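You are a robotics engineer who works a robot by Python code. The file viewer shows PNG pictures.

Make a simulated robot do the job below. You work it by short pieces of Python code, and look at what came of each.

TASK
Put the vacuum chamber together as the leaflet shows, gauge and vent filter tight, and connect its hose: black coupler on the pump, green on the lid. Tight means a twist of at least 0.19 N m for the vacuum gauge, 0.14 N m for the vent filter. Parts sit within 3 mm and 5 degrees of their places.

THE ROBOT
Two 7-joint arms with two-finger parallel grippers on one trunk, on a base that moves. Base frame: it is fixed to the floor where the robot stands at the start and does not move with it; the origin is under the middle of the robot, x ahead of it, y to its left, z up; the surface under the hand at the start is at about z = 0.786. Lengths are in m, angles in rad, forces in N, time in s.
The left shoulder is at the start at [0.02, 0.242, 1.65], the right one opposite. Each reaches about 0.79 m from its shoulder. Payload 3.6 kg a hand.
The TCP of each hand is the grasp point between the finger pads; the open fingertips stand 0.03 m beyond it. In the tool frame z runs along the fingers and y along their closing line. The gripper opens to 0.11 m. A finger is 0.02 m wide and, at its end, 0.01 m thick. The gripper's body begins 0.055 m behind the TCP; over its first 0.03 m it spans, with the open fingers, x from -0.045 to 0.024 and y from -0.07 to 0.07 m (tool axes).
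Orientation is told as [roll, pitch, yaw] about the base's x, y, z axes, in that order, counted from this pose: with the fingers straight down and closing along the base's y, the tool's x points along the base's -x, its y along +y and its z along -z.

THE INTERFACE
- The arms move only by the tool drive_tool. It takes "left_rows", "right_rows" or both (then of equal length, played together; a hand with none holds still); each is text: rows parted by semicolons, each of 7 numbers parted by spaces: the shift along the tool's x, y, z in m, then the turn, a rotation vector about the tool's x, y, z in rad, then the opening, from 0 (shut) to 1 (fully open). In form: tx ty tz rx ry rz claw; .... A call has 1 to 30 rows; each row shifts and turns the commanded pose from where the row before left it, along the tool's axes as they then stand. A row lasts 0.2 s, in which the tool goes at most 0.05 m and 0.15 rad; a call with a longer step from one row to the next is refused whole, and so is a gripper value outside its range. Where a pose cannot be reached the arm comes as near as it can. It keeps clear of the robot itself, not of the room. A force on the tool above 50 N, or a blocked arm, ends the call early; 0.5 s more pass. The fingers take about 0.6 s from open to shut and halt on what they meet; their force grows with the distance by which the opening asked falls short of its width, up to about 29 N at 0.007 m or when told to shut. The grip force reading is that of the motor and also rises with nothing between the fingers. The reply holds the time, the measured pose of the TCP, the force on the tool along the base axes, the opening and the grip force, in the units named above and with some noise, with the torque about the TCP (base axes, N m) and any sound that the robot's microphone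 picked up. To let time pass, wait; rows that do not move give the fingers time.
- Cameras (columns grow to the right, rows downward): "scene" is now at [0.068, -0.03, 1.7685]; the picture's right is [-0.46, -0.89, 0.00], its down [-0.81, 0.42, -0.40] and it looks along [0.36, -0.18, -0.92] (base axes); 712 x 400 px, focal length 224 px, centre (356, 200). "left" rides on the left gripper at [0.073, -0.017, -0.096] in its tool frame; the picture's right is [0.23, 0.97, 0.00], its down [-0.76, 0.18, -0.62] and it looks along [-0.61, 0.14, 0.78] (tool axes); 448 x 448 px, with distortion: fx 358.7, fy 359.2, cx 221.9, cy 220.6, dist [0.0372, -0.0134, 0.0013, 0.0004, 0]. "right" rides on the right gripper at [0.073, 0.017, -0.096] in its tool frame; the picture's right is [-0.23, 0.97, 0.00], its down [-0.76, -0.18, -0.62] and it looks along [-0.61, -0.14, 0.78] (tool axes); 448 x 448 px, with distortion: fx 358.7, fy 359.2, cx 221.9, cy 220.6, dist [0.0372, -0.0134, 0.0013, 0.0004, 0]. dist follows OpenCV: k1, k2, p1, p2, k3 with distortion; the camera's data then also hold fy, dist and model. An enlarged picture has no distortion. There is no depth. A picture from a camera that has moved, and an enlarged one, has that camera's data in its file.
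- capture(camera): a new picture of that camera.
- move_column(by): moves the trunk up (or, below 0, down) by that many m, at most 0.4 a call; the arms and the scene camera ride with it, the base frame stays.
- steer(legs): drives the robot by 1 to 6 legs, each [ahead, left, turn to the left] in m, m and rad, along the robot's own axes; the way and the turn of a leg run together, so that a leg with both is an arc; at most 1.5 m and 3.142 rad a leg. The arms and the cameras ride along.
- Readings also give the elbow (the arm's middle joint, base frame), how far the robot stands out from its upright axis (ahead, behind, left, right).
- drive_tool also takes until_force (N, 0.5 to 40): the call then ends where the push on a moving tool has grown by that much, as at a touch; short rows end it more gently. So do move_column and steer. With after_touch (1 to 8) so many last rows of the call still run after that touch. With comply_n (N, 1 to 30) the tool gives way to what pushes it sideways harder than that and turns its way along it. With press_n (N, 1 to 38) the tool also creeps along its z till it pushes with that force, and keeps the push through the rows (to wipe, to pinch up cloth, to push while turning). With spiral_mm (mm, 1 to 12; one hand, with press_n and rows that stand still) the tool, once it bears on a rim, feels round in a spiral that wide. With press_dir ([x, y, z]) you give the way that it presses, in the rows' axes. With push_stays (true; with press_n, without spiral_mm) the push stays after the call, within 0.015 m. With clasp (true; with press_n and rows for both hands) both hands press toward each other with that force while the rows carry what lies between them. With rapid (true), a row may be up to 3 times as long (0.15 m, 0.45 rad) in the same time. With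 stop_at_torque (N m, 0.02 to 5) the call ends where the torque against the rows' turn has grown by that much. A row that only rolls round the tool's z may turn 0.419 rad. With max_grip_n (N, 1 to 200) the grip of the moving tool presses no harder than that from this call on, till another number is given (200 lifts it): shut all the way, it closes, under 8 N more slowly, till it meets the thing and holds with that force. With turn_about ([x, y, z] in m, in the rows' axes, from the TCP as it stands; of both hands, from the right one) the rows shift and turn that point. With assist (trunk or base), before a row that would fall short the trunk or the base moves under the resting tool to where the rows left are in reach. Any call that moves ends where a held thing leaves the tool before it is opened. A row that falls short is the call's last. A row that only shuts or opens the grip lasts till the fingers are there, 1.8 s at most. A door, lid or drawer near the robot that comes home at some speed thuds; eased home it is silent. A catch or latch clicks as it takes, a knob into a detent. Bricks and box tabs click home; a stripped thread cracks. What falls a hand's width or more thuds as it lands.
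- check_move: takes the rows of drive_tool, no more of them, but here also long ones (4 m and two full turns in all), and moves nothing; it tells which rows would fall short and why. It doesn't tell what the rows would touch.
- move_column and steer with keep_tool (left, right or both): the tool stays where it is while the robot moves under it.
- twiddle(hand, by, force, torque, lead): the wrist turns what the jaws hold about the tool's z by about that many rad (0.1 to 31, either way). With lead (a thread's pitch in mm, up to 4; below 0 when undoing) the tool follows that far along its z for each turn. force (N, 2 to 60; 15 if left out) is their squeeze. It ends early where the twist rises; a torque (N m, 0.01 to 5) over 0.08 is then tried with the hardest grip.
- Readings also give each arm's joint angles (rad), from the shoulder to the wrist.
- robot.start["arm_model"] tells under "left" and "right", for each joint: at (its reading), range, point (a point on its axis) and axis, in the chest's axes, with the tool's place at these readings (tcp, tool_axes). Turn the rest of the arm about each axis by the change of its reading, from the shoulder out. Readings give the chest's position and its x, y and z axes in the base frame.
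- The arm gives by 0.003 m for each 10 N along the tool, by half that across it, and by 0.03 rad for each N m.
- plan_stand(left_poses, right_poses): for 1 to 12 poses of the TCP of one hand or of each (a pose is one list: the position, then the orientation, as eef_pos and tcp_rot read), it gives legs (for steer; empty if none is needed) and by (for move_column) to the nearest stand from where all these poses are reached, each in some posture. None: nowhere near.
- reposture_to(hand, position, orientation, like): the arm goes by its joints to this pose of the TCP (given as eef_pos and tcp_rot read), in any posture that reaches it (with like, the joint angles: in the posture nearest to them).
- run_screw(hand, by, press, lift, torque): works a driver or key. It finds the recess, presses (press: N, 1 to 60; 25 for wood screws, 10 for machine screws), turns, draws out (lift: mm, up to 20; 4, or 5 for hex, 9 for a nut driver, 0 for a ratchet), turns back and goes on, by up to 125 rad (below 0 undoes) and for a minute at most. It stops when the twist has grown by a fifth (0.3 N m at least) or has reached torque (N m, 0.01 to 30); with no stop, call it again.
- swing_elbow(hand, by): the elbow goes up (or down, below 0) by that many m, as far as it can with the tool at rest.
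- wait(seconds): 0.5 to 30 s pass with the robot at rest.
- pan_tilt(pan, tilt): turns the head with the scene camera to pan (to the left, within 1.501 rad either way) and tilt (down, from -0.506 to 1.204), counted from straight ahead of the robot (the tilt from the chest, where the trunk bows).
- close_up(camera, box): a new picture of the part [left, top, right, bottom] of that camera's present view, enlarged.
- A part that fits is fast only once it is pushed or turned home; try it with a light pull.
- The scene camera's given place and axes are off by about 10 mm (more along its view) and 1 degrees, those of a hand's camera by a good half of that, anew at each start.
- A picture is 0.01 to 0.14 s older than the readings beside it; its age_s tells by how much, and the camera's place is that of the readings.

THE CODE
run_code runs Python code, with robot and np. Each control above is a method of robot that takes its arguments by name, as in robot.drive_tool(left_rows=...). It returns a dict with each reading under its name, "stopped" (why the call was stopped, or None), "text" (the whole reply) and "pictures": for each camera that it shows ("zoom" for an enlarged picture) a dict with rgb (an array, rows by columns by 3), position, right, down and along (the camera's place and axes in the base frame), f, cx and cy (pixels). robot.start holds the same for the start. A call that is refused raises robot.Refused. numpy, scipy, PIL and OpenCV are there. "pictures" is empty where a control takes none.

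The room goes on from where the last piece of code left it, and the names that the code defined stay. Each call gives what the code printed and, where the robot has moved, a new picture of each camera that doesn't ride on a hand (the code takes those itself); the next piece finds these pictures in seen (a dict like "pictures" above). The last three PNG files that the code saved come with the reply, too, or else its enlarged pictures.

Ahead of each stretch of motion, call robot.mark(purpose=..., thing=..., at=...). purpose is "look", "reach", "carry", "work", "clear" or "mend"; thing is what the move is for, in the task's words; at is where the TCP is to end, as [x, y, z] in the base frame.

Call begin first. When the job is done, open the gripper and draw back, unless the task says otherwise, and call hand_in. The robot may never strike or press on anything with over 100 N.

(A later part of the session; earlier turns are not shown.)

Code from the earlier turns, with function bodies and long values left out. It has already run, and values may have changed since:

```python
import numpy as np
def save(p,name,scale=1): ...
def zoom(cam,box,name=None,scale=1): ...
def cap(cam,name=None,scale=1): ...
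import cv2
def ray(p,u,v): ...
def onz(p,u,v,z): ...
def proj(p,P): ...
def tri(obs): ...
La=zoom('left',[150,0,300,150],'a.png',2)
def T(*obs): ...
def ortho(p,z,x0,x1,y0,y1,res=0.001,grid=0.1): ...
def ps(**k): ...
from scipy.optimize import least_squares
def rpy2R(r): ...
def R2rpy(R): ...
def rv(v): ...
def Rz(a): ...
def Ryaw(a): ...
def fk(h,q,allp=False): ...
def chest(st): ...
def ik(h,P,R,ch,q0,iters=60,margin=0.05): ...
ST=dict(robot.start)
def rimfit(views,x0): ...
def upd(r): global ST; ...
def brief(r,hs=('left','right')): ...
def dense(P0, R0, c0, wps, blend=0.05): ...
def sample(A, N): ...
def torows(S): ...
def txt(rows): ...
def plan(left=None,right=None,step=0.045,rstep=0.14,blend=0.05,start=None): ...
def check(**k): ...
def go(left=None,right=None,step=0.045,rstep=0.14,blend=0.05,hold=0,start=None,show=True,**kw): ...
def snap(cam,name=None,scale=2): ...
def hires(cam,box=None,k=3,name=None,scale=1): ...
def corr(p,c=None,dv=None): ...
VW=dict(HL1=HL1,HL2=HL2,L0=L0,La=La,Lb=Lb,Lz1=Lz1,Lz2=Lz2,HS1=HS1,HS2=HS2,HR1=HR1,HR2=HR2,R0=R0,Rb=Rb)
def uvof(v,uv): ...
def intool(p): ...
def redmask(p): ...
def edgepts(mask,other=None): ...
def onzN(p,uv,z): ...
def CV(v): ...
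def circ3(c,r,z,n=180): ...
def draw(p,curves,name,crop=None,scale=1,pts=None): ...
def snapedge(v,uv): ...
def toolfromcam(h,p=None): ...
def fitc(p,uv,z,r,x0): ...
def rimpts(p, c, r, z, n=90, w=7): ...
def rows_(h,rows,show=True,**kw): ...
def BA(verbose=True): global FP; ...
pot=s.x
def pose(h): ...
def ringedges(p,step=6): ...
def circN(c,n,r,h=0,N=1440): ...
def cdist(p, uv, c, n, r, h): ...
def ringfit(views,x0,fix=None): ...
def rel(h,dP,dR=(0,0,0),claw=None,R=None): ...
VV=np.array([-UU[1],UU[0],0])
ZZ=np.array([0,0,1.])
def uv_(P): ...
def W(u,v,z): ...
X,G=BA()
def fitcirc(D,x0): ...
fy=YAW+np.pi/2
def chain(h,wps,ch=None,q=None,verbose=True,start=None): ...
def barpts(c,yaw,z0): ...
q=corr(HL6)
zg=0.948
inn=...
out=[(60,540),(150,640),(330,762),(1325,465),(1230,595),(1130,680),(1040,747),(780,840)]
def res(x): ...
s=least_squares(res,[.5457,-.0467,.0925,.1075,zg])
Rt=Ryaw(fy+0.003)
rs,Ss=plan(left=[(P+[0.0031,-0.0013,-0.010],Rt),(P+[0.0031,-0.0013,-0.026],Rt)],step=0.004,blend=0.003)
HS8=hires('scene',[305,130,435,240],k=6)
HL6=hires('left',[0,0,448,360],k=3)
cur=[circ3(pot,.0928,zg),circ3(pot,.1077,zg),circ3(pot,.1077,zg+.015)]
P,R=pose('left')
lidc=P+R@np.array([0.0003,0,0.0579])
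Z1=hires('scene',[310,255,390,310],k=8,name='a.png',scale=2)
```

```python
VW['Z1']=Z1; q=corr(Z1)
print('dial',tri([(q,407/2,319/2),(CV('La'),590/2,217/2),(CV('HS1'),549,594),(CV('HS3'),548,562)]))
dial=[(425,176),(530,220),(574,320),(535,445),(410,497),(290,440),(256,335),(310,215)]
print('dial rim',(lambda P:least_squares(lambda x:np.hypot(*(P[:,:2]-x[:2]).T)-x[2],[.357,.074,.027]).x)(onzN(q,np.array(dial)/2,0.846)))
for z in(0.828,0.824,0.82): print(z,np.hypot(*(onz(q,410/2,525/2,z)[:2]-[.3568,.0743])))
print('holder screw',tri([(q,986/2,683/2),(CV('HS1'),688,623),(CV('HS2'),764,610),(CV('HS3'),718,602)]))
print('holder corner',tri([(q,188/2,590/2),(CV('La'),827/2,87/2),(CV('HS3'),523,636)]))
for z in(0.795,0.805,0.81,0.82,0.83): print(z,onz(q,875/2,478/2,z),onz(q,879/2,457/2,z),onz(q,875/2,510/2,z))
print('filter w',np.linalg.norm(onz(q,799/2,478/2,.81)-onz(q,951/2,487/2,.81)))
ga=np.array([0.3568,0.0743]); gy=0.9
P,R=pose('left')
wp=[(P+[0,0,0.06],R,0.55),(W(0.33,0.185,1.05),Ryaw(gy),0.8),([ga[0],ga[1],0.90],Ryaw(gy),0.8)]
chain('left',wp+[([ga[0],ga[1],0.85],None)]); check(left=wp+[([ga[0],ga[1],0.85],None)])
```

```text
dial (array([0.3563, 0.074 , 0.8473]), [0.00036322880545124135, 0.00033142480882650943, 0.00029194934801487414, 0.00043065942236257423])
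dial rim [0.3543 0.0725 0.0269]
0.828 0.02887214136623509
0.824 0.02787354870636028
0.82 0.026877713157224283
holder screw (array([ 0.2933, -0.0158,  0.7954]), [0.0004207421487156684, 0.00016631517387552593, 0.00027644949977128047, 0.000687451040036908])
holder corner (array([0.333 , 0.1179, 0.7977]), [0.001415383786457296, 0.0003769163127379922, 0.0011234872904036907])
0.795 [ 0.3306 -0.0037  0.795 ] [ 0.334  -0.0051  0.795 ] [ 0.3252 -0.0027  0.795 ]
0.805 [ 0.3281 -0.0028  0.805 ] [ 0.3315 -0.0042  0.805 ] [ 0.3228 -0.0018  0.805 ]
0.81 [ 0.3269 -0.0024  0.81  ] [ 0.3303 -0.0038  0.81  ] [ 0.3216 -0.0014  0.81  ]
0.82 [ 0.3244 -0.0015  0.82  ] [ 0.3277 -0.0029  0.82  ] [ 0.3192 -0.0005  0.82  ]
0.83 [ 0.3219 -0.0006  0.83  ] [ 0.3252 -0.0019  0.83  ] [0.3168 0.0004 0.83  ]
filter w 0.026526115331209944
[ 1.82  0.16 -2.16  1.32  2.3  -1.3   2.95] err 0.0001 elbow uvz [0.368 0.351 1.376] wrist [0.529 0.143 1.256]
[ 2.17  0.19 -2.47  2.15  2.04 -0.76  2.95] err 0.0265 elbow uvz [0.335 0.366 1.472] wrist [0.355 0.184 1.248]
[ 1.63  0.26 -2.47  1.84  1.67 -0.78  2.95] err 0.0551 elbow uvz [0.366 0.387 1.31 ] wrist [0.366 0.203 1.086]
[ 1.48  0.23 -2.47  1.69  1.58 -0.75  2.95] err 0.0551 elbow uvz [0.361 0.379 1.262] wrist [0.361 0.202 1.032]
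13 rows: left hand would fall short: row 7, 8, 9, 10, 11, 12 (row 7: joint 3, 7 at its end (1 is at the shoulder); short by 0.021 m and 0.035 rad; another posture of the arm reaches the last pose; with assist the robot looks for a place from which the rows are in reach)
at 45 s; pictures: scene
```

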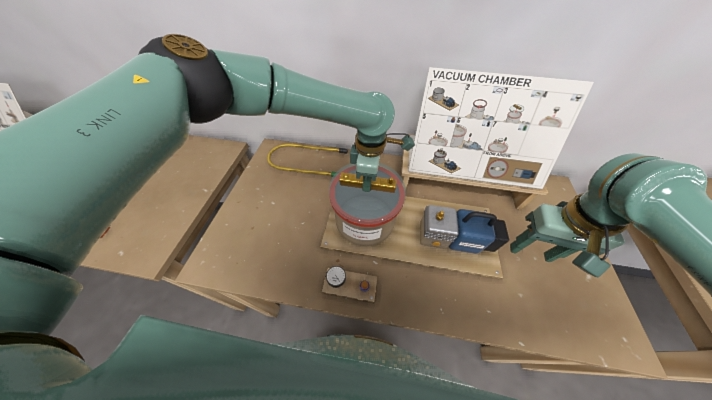

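```python
ga=np.array([0.3543,0.0725]); gy=-0.3
P,R=pose('left')
wp=[(P+[0,0,0.065],Ryaw(1.15),0.55),(W(0.34,0.19,1.04),Ryaw(0.0),0.8),([ga[0],ga[1],0.90],Ryaw(gy),0.8)]
chain('left',wp+[([ga[0],ga[1],0.85],None)]); check(left=wp+[([ga[0],ga[1],0.85],None)])
```

```text
[ 1.78  0.19 -2.07  1.32  2.25 -1.38  2.93] err 0.0001 elbow uvz [0.369 0.359 1.366] wrist [0.529 0.142 1.261]
[ 1.77  0.49 -2.09  2.19  1.79 -1.34  2.43] err 0.0001 elbow uvz [0.346 0.45  1.356] wrist [0.34 0.19 1.23]
[ 1.4   0.42 -2.2   2.01  1.35 -1.23  2.21] err 0.0001 elbow uvz [0.344 0.429 1.248] wrist [0.308 0.189 1.09 ]
[ 1.28  0.38 -2.22  1.86  1.26 -1.16  2.15] err 0.0000 elbow uvz [0.335 0.419 1.213] wrist [0.308 0.189 1.04 ]
17 rows: every row is in reach
at 45 s; pictures: scene
```

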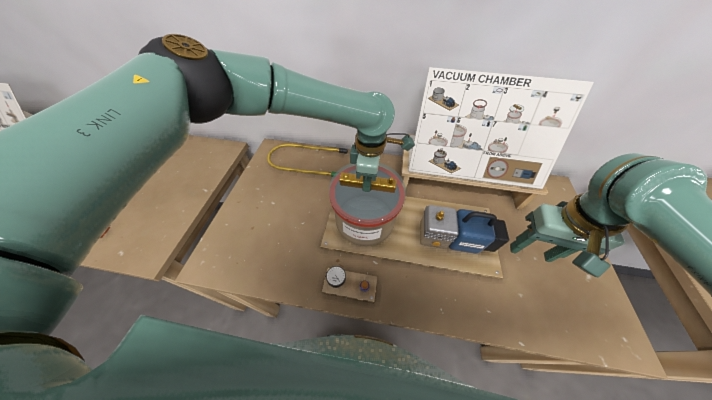

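```python
robot.mark(purpose='clear',thing='lid',at=[float(P[0]),float(P[1]),1.07])
r=rows_('left',[[0,0,-0.002,0,0,0,0.3],[0,0,0,0,0,0,0.55]],show=False)
robot.mark(purpose='reach',thing='vacuum gauge',at=[float(ga[0]),float(ga[1]),0.855])
r=go(left=wp,blend=0.028)
HS9=hires('scene',[305,140,435,230],k=6); HL7=hires('left',[0,0,448,340],k=3,name='a.png'); VW['HL7']=HL7; VW['HS9']=HS9
draw(corr(HS9),cur+barpts(pot,fy,zg)[:2],'b.png',scale=2)
```

```text
16 rows
t 50.4 stopped: None
  left p [0.3569, 0.0705, 0.8988] rot [0.002, -0.004, -0.303] F [0.0, 0.2, -0.3] M [0.0, 0.03, 0.05] gap 0.0885 gf 0.0 q [1.346, 0.445, -2.138, 1.998, 1.358, -1.293, 2.185]
  >> left joints allow a turn about the tool's z of: [5.236, -0.873]
  err left [ 0.0036 -0.0003 -0.0025] [ 0.0038 -0.0062 -0.0013]
at 50 s; pictures: scene, a.png, b.png
```

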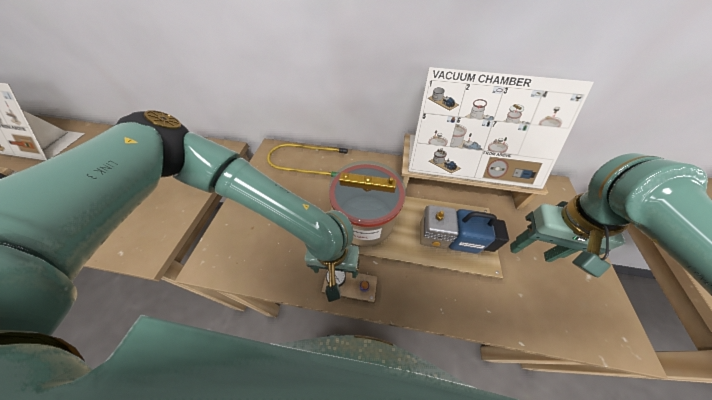

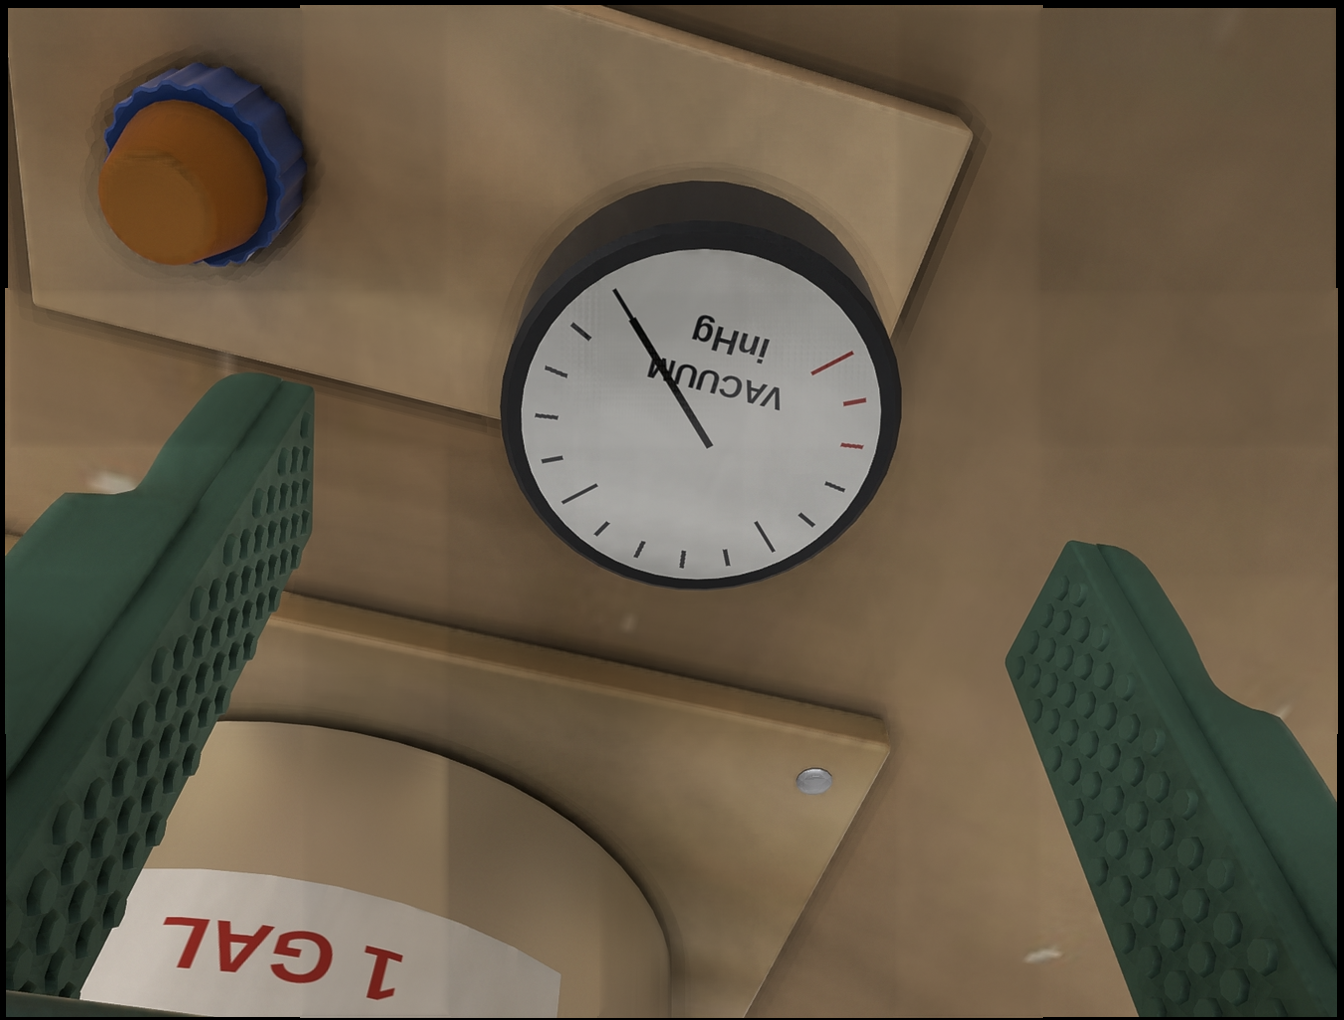

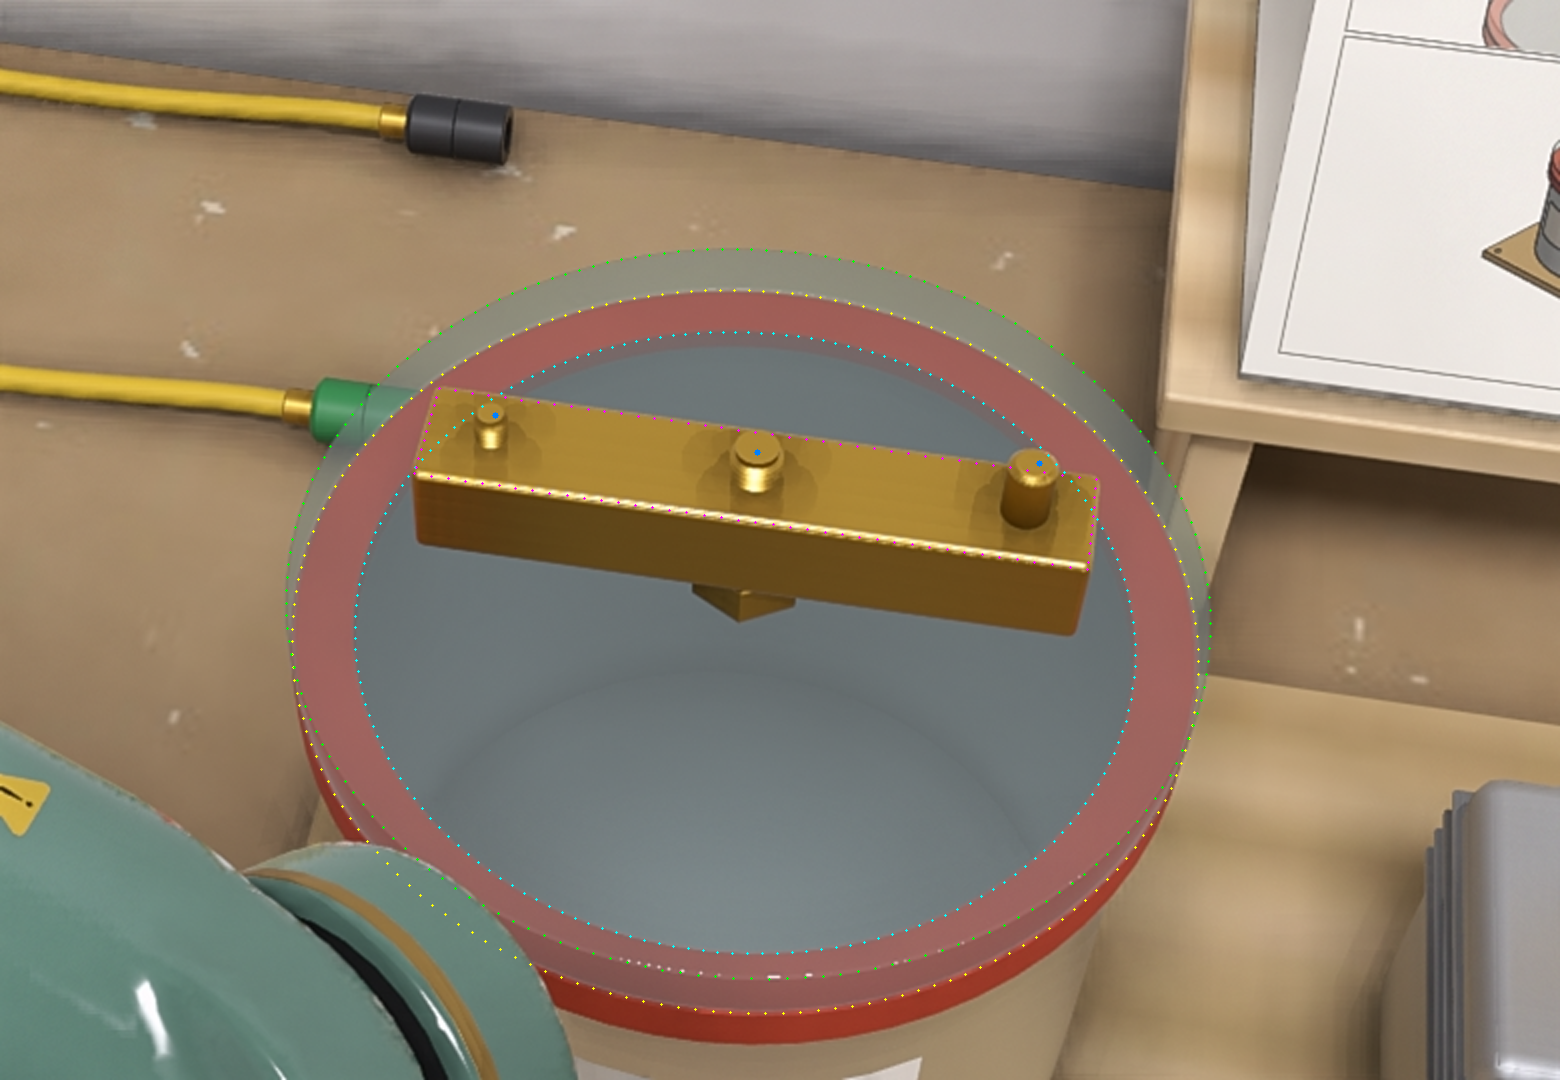

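```python
def whiteedge(p,seed,thr=120):
    a=p['rgb'].astype(int); m=((a.min(2)>thr)&(np.ptp(a,axis=2)<22)).astype(np.uint8)
    m=cv2.morphologyEx(m,cv2.MORPH_CLOSE,np.ones((3,3)))
    cs,_=cv2.findContours(m,cv2.RETR_EXTERNAL,cv2.CHAIN_APPROX_NONE)
    c=[c for c in cs if cv2.pointPolygonTest(c,(float(seed[0]),float(seed[1])),False)>0][0]
    return c[:,0,:].astype(float)
DV={'HL7':(corr(HL7),whiteedge(HL7,(700,480),110)),'Z1':(corr(Z1),whiteedge(Z1,(200,130),110)),'La':(CV('La'),whiteedge(La,(280,130),110))}
def res(x): return np.concatenate([(np.hypot(*(onzN(p,e,x[2])[:,:2]-x[:2]).T)-x[3])/np.sqrt(len(e)) for p,e in DV.values()])
s=least_squares(res,[.354,.0725,.847,.025],x_scale=.001); print(s.x)
for k,(p,e) in DV.items(): print(k,least_squares(lambda x:np.hypot(*(onzN(p,e,s.x[2])[:,:2]-x[:2]).T)-x[2],[.354,.0725,.025]).x)
gd=s.x; q=corr(HL7)
for z in(0.831,0.828,0.825,0.822): print(z,np.hypot(*(onz(q,705,181,z)[:2]-gd[:2])),np.hypot(*(onz(q,502,405,.845)[:2]-gd[:2])))
print('screw',proj(q,X['screwNL']),(814,781))
print('filter top',tri([(q,153,203),(corr(Z1),879/2,457/2),(CV('HS1'),654,590)]))
print('filter collar top',tri([(q,190,168),(corr(Z1),875/2,486/2)]))
draw(q,[circ3(gd,gd[3],gd[2]),circ3(gd,.027,gd[2]),circ3(gd,.027,0.825)],'a.png')
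```

```text
[0.3548 0.0734 0.846  0.024 ]
HL7 [0.3548 0.0741 0.0241]
Z1 [0.3548 0.073  0.0239]
La [0.3547 0.073  0.024 ]
0.831 0.028043219874159878 0.026145202665156166
0.828 0.027258162207678138 0.026145202665156166
0.825 0.02647363194976856 0.026145202665156166
0.822 0.02568967741964888 0.026145202665156166
screw [[810.2466 784.034 ]] (814, 781)
filter top (array([ 0.3275, -0.0027,  0.8174]), [0.00044992056831919566, 0.0009734394505873454, 0.0005390789097169754])
filter collar top (array([ 0.327 , -0.0029,  0.8011]), [0.0006777769847322666, 0.0006777769847322373])
at 50 s; pictures: a.png
```

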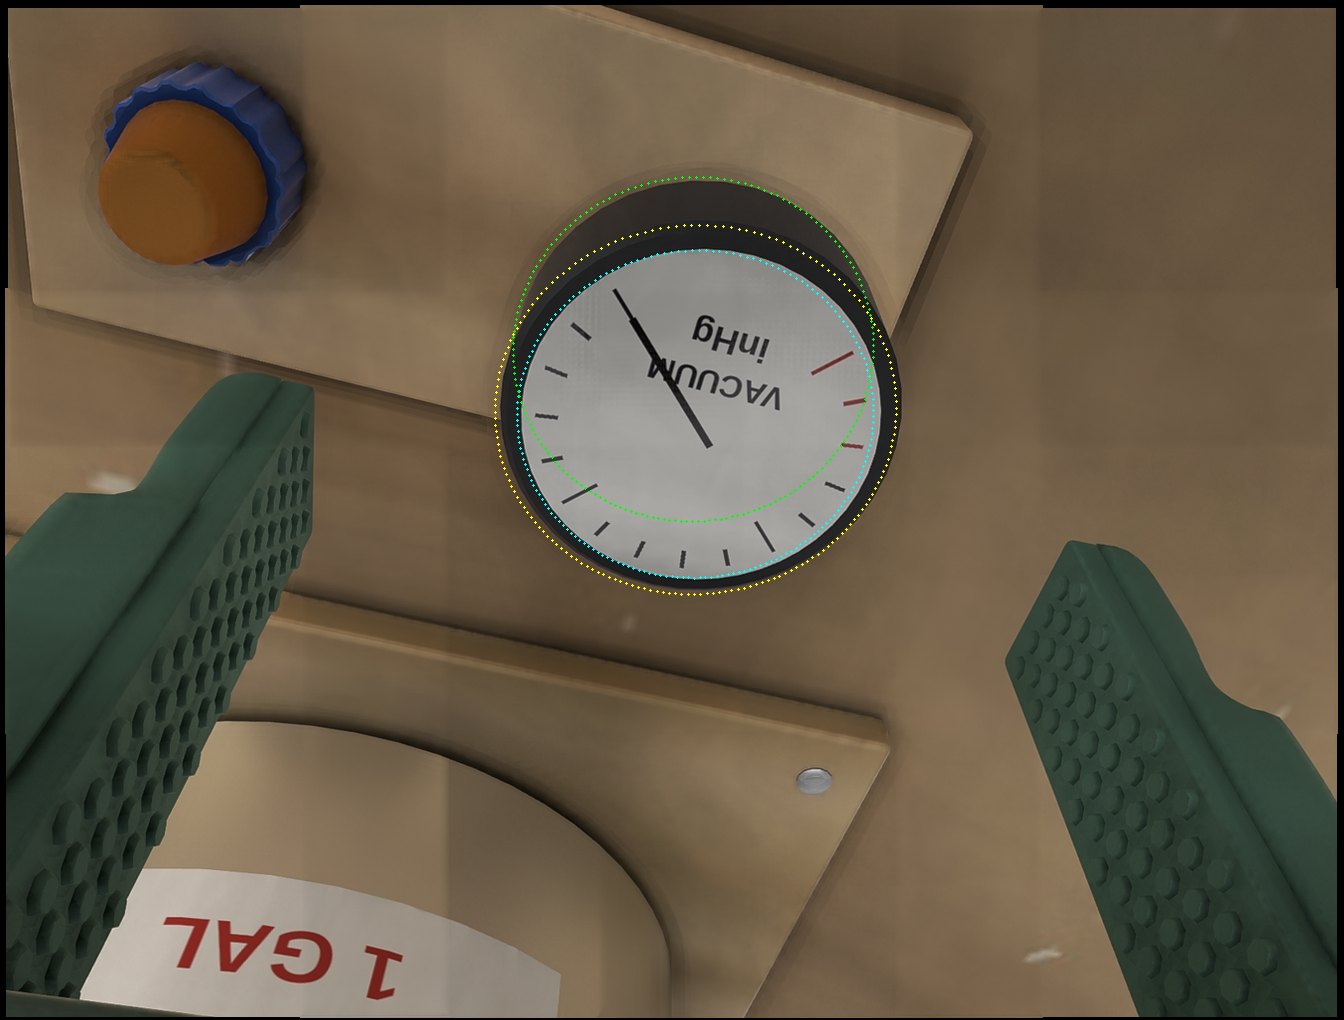

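```python
ga=np.array([0.3548,0.0741])
r=go(left=[([ga[0],ga[1],0.875],Ryaw(gy),0.66),([ga[0],ga[1],0.8485],Ryaw(gy),0.6)],step=0.02,blend=0.015)
def dialintool(p,seed,ztool=None):
    q=corr(p); e=whiteedge(p,seed,100); P,R=pose(p['cam'])
    qt=dict(q); qt['position']=R.T@(q['position']-P)
    for k in('right','down','along'): qt[k]=R.T@q[k]
    f=lambda x:cdist(qt,e,x[:3],[x[3],x[4],1],0.02405,0)
    s=least_squares(f,[0,0,0.002,0,0],loss='cauchy',f_scale=0.0002,x_scale=[.001,.001,.001,.02,.02]); return s.x,np.median(np.abs(s.fun))
HL8=hires('left',[75,75,373,373],k=3,name='a.png'); print(dialintool(HL8,(450,450)))
```

```text
4 rows
t 51.9 stopped: None
  left p [0.3557, 0.0729, 0.8476] rot [-0.002, -0.002, -0.299] F [-0.3, 0.2, -0.3] M [0.0, -0.01, 0.01] gap 0.0657 gf 0.1 q [1.223, 0.421, -2.15, 1.862, 1.253, -1.216, 2.126]
  >> left joints allow a turn about the tool's z of: [5.236, -0.873]
  err left [ 0.0009  0.0012 -0.0012] [-0.0002  0.0011 -0.0022]
(array([-0.0002, -0.0007,  0.0006,  0.0019,  0.0013]), np.float64(2.5266935239832977e-05))
at 52 s; pictures: scene, a.png
```

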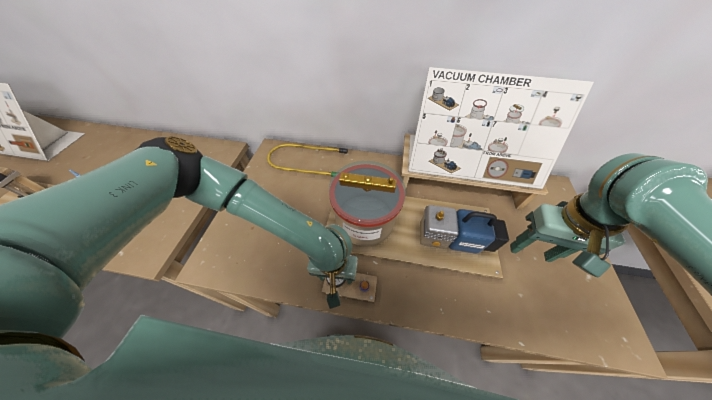

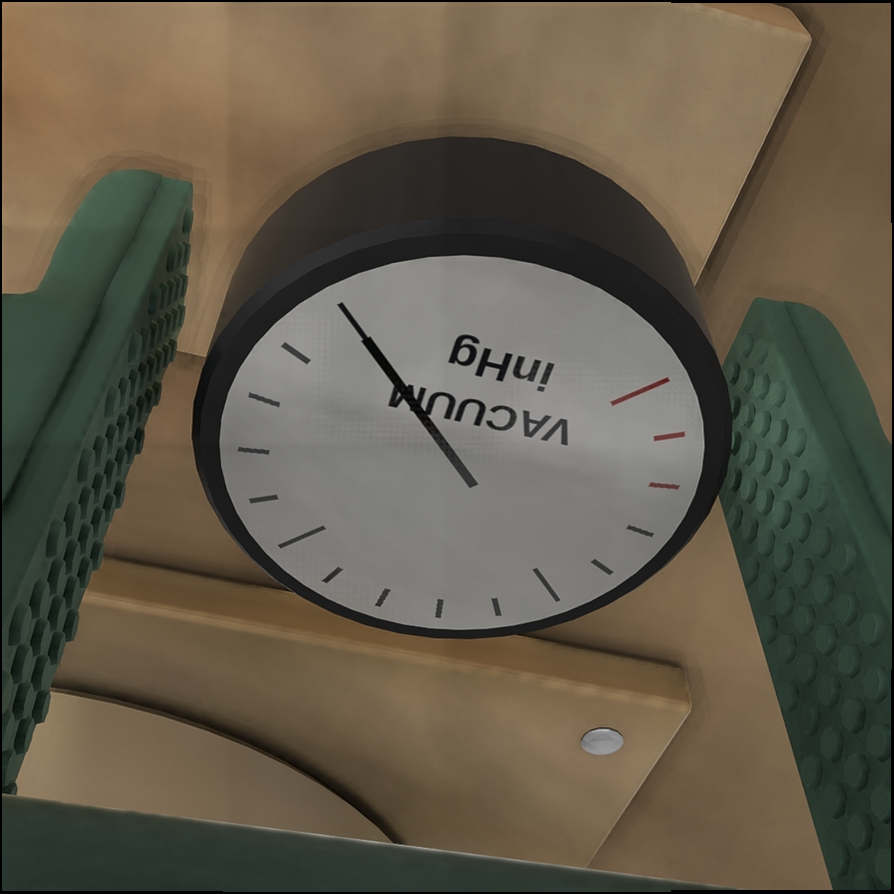

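```python
r=rows_('left',[[-0.0002,-0.0006,0,0,0,0,0.5],[0,0,0,0,0,0,0.0],[0,0,0,0,0,0,0.0]])
GRASP_GA=pose('left'); print(GRASP_GA[0])
robot.mark(purpose='carry',thing='vacuum gauge',at=[float(pot[0]),float(pot[1]),1.06])
r=rows_('left',[[0,0,-0.005,0,0,0,0]]*4,until_force=10)
HL8=hires('left',[75,75,373,373],k=3,name='a.png'); print(dialintool(HL8,(450,450)))
```

```text
t 53.0 stopped: None
  left p [0.3556, 0.0719, 0.8482] rot [-0.002, -0.001, -0.299] F [0.6, -0.3, -0.4] M [0.01, 0.0, 0.0] gap 0.0531 gf 28.8 q [1.225, 0.417, -2.149, 1.859, 1.26, -1.218, 2.126]
  >> left joints allow a turn about the tool's z of: [5.236, -0.873]
[0.3553 0.0738 0.8501]
t 54.2 stopped: None
  left p [0.3551, 0.0725, 0.8704] rot [-0.002, -0.002, -0.299] F [0.5, 0.2, -2.2] M [0.0, -0.01, 0.0] gap 0.0531 gf 28.5 q [1.269, 0.436, -2.14, 1.923, 1.295, -1.257, 2.152]
  >> left joints allow a turn about the tool's z of: [5.236, -0.873]
(array([-0.0006, -0.0001,  0.0003,  0.0002, -0.0004]), np.float64(3.1228901998383435e-05))
at 54 s; pictures: scene, a.png
```

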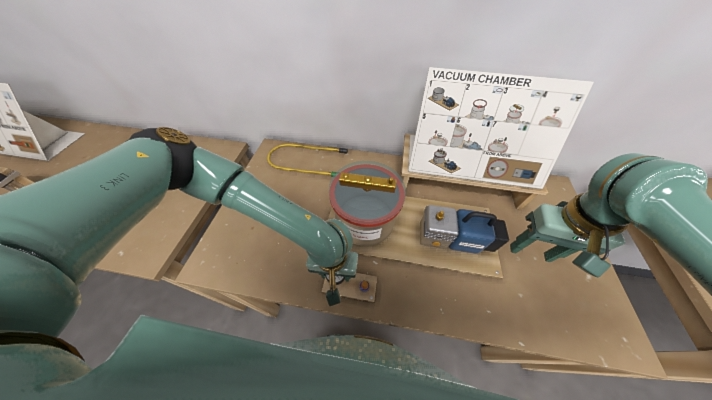

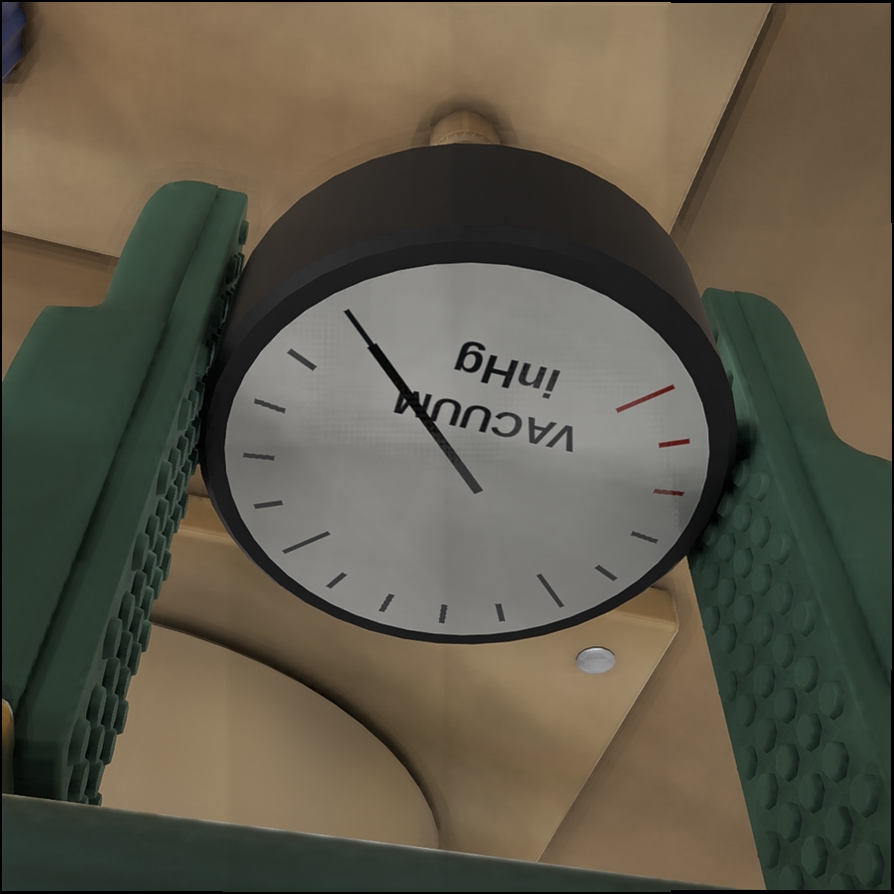

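```python
P,R=pose('left'); sy=0.25
stG=np.array([0.5460,-0.0466,1.0077])
wp=[([P[0]+0.005,P[1]-0.005,1.02],Ryaw(-0.25)),(W(0.40,0.17,1.10),Ryaw(0.0)),([stG[0],stG[1],1.095],Ryaw(sy)),([stG[0],stG[1],1.069],Ryaw(sy))]
check(left=wp,blend=0.035)
r=go(left=wp,blend=0.035,step=0.04,hold=1)
HS10=hires('scene',[330,140,410,200],k=8,name='a.png',scale=2); HL9=hires('left',[0,0,448,340],k=3,name='b.png')
```

```text
12 rows: every row is in reach
15 rows
t 57.4 stopped: None
  left p [0.5459, -0.0464, 1.071] rot [-0.003, -0.001, 0.249] F [-0.3, -0.3, -1.3] M [0.0, 0.01, 0.01] gap 0.0531 gf 28.6 q [1.703, 0.234, -1.927, 1.332, 2.169, -1.499, 2.098]
  >> left joints allow a turn about the tool's z of: [5.411, -1.222]
  err left [-0.0004  0.0002  0.0005] [-0.0028  0.0005 -0.0019]
at 57 s; pictures: scene, a.png, b.png
```

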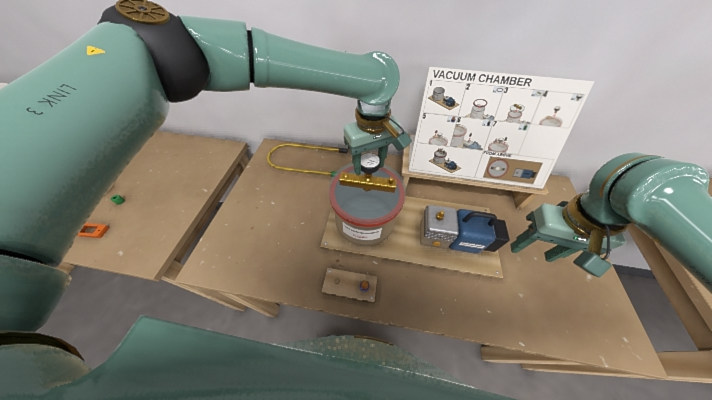

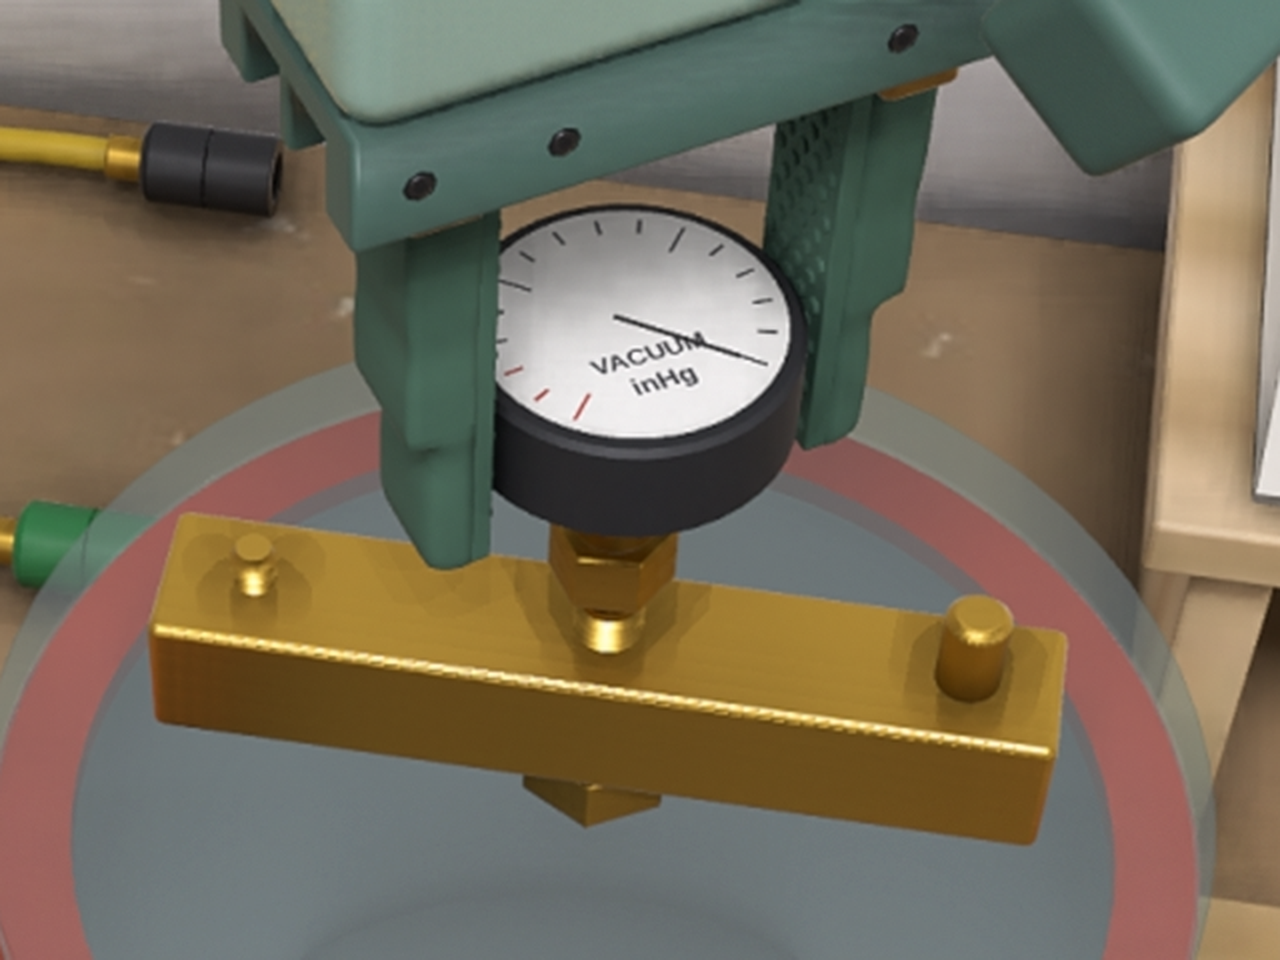

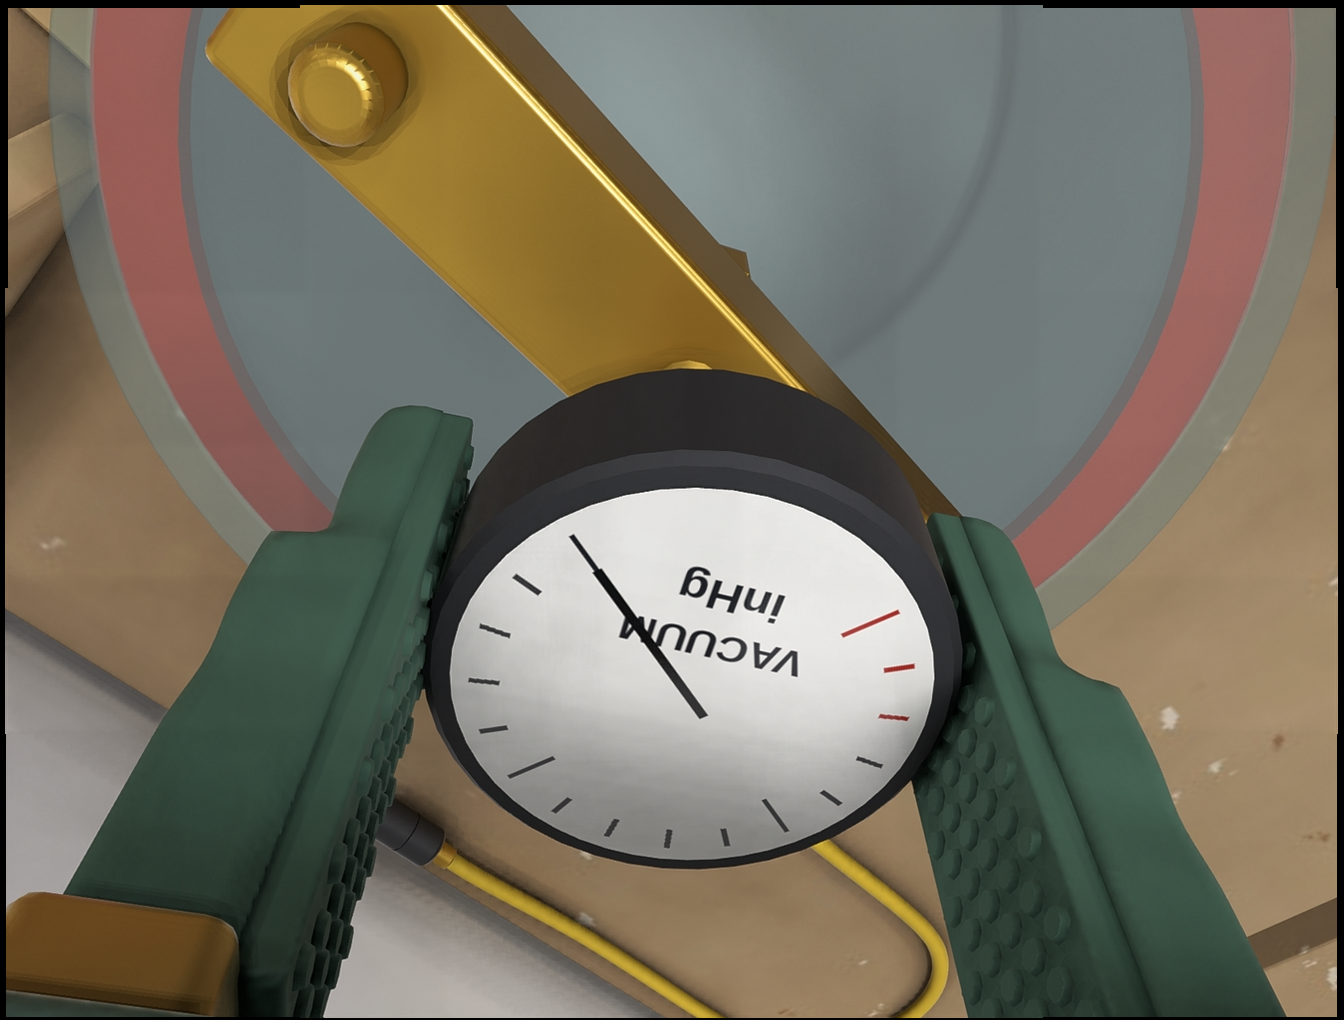

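```python
P,R=pose('left'); print(P,R2rpy(R),ST['left_eef_pos'])
q=corr(HL9)
inn=[(190,12),(180,130),(192,280),(240,410),(318,512),(1194,12),(1203,130),(1180,300),(1110,440),(1020,532)]
out=[(93,12),(94,130),(120,290),(180,420),(265,530),(1290,12),(1288,160),(1240,340),(1160,470),(1045,580)]
def res(x): return np.r_[np.hypot(*(onzN(q,inn,zg)[:,:2]-x[:2]).T)-x[2],np.hypot(*(onzN(q,out,zg)[:,:2]-x[:2]).T)-x[3]]
s=least_squares(res,[.5457,-.0467,.0925,.1075]); print('gasket',s.x,np.std(s.fun))
nip=onz(q,332,97,zg+.0688); print('nipple',nip,'-> stud',nip+0.0603*VV)
print('stud base edge',onz(q,689,360,zg+.0513),'expected',stG[:2]-0.0058*(stG[:2]-q['position'][:2])/np.linalg.norm(stG[:2]-q['position'][:2]))
nut=P+R@np.array([-0.0006,-0.0001,0.054]); print('nut',nut)
qs=corr(HS10)
print('scene: stud F',onz(qs,253/2,548/2,zg+.0597),'nipple',onz(qs,979/2,616/2,zg+.0688))
dc=onz(qs,636/2,323/2,P[2]-0.0003); print('dial by scene',dc)
draw(qs,[circ3(nut,.0105,nut[2],60),circ3(P+R@np.array([-0.0006,-0.0001,0.0003]),.024,P[2]-.0003,90),circ3(stG,.0058,zg+.0513,40)],'a.png',scale=3,crop=[200,80,440,360])
```

```text
[ 0.5456 -0.0464  1.0695] [-0.0026  0.0012  0.2481] [0.5459, -0.0464, 1.071]
gasket [ 0.5465 -0.0467  0.0933  0.1074] 0.0007143486813047956
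nipple [ 0.5248 -0.103   1.0168] -> stud [ 0.5454 -0.0463  1.0168]
stud base edge [ 0.5405 -0.0491  0.9993] expected [ 0.5409 -0.0493]
nut [ 0.5462 -0.0465  1.0155]
scene: stud F [0.5663 0.0096 1.0077] nipple [ 0.5245 -0.1028  1.0168]
dial by scene [ 0.547  -0.0479  1.0692]
at 57 s; pictures: a.png
```

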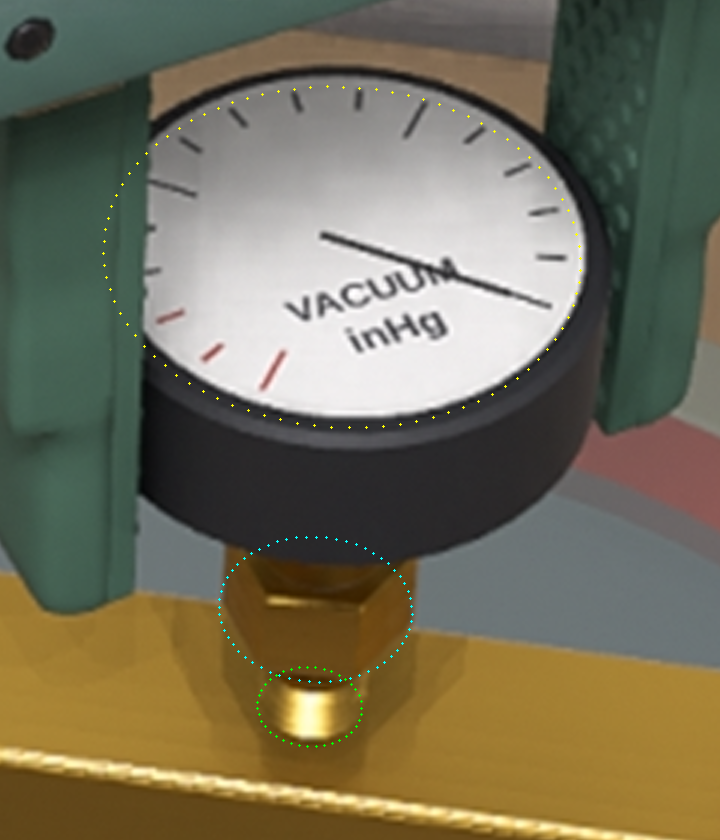

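```python
P,R=pose('left')
rows=[rel('left',[-0.0003,0.0002,-0.002],[0.0013,-0.0003,0],R=R)]*2+[rel('left',[0,0,-0.002],R=R)]*7
r=rows_('left',rows,until_force=4)
P,R=pose('left'); print(P,R2rpy(R))
HS10=hires('scene',[330,140,410,200],k=8,name='a.png',scale=2); HL9=hires('left',[75,0,373,298],k=3,name='b.png'); print(dialintool(HL9,(450,750)))
```

```text
t 59.1 stopped: stopped in row 6 (left hand): the force on the tool changed by as much as was asked; the commanded pose now lies on the row's line, as far along as the tool got
  left p [0.5446, -0.0472, 1.0614] rot [-0.003, -0.003, 0.249] F [1.9, -0.3, -0.9] M [0.0, -0.07, 0.01] gap 0.0531 gf 28.8 q [1.688, 0.232, -1.93, 1.333, 2.149, -1.485, 2.098]
  >> left joints allow a turn about the tool's z of: [5.411, -1.222]
  >> stopped in row 6 (left hand): the force on the tool changed by as much as was asked; the commanded pose now lies on the row's line, as far along as the tool got
[ 0.5452 -0.0463  1.0595] [-0.0021  0.0002  0.2481]
(array([-0.0006, -0.0002,  0.0002,  0.0022,  0.0003]), np.float64(2.618753233314154e-05))
at 59 s; pictures: scene, a.png, b.png
```

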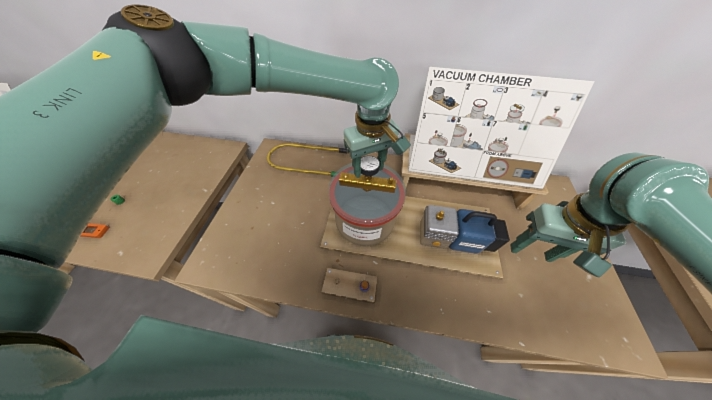

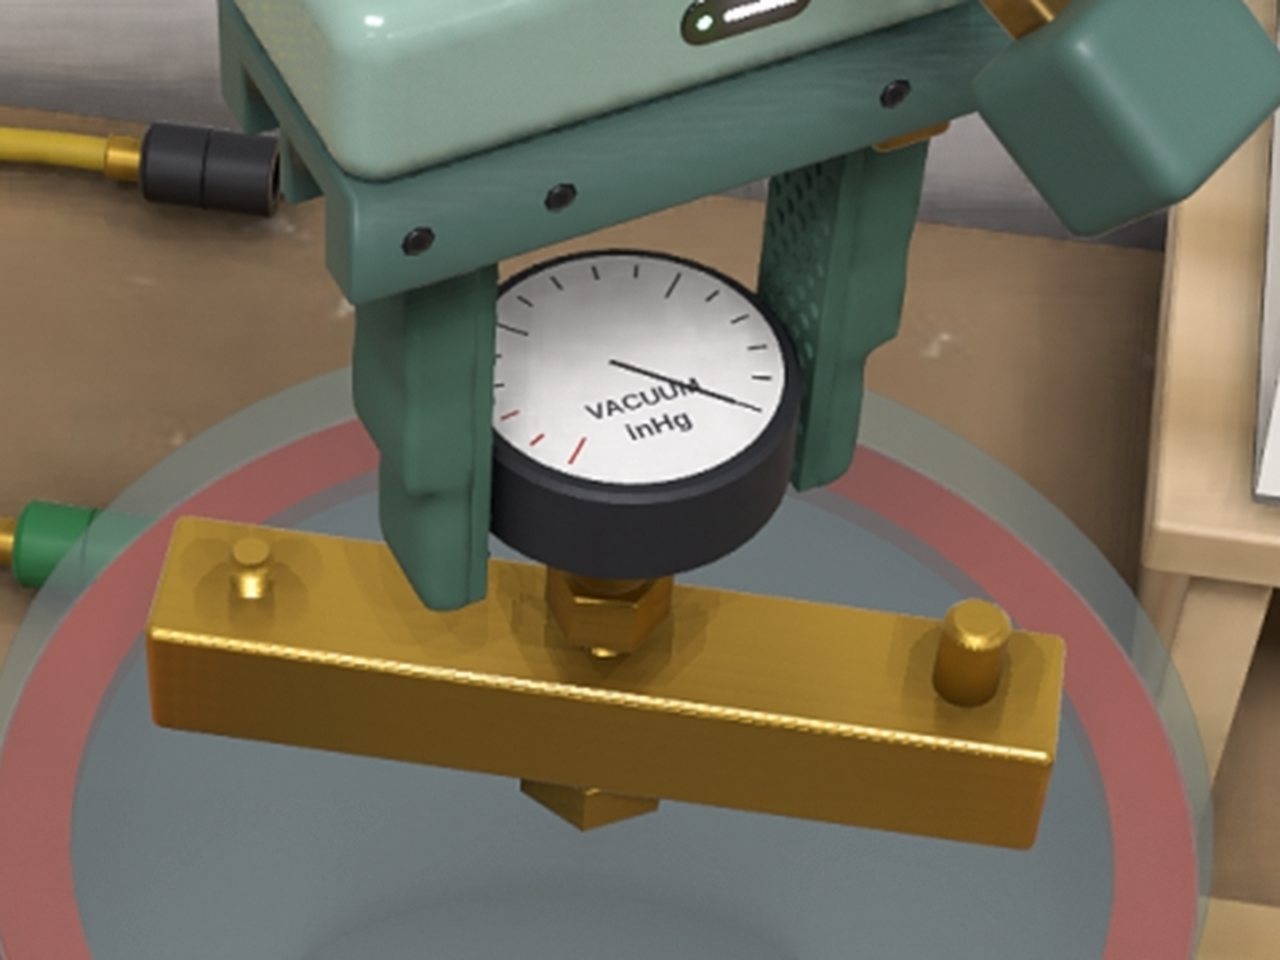

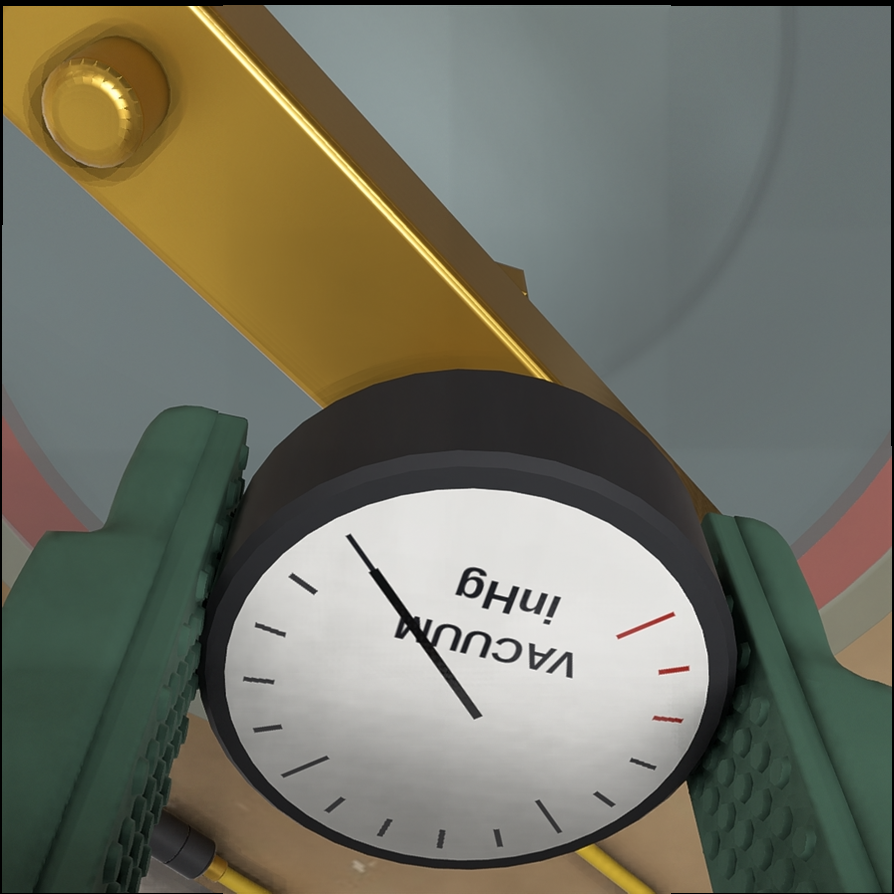

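```python
def Rzx(z,x):
    z=np.array(z,float); z/=np.linalg.norm(z); x=np.array(x,float); x-=z*(x@z); x/=np.linalg.norm(x); return np.c_[x,np.cross(z,x),z]
qs=corr(HS10)
sF=onz(qs,251/2,552/2,zg+.0597); sN=onz(qs,977/2,620/2,zg+.0688); print(sF,sN,(sF+sN)/2,np.arctan2(*(sF-sN)[[1,0]]),fy)
lidc=np.r_[(sF+sN)[:2]/2,zg]; lu,lv,_=uv_(lidc); print(lu,lv)
a=np.radians(22); Rh=Rzx(np.cos(a)*VV-np.sin(a)*ZZ,ZZ)
Ph=W(lu,lv-0.075,0.997)
wpH=[(W(lu-0.01,lv-0.17,1.045),Rh,0.5),(Ph-0.045*Rh[:,2],Rh,0.5),(Ph,Rh,0.42)]
chain('right',wpH); check(right=wpH,blend=0.03)
```

```text
[0.5655 0.01   1.0077] [ 0.5238 -0.1023  1.0168] [ 0.5447 -0.0461  1.0122] 1.2153694493936418 1.222794290933654
0.5277560307044084 0.14240936173461963
[ 0.63  0.43 -0.47  1.33  2.21 -1.6   2.3 ] err 0.0001 elbow uvz [ 0.238 -0.275  1.099] wrist [ 0.518 -0.204  1.116]
[ 0.65  0.28 -0.51  1.19  2.09 -1.53  2.21] err 0.0000 elbow uvz [ 0.25  -0.232  1.091] wrist [ 0.528 -0.15   1.085]
[ 0.66  0.19 -0.53  1.12  2.01 -1.47  2.16] err 0.0000 elbow uvz [ 0.254 -0.202  1.088] wrist [ 0.528 -0.109  1.068]
18 rows: every row is in reach
at 59 s; pictures: scene
```

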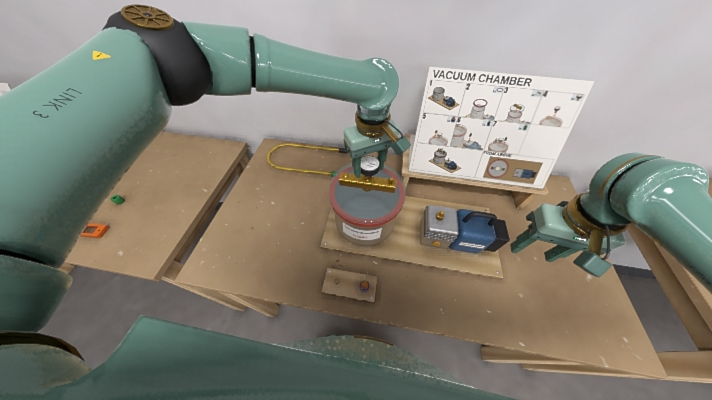

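```python
robot.mark(purpose='reach',thing='lid',at=[float(x) for x in Ph])
r=go(right=wpH,blend=0.03,step=0.04)
HR8=hires('right',[0,0,448,340],k=3); VW['HR8']=HR8
byaw=np.arctan2(*(sF-sN)[[1,0]])
draw(corr(HR8),barpts(lidc,byaw,zg),'a.png')
```

```text
20 rows
t 64.3 stopped: None
  right p [0.5181, -0.1184, 0.9975] rot [0.002, 1.184, -1.916] F [0.3, 0.4, 0.4] M [-0.01, -0.03, -0.02] gap 0.0458 gf 0.1 q [0.663, 0.204, -0.555, 1.127, 2.03, -1.454, 2.159]
  >> right joints allow a turn about the tool's z of: [0.873, -5.236]
  err right [-0.002  -0.0019  0.0005] [-0.0006  0.0002  0.0035]
at 64 s; pictures: scene, a.png
```

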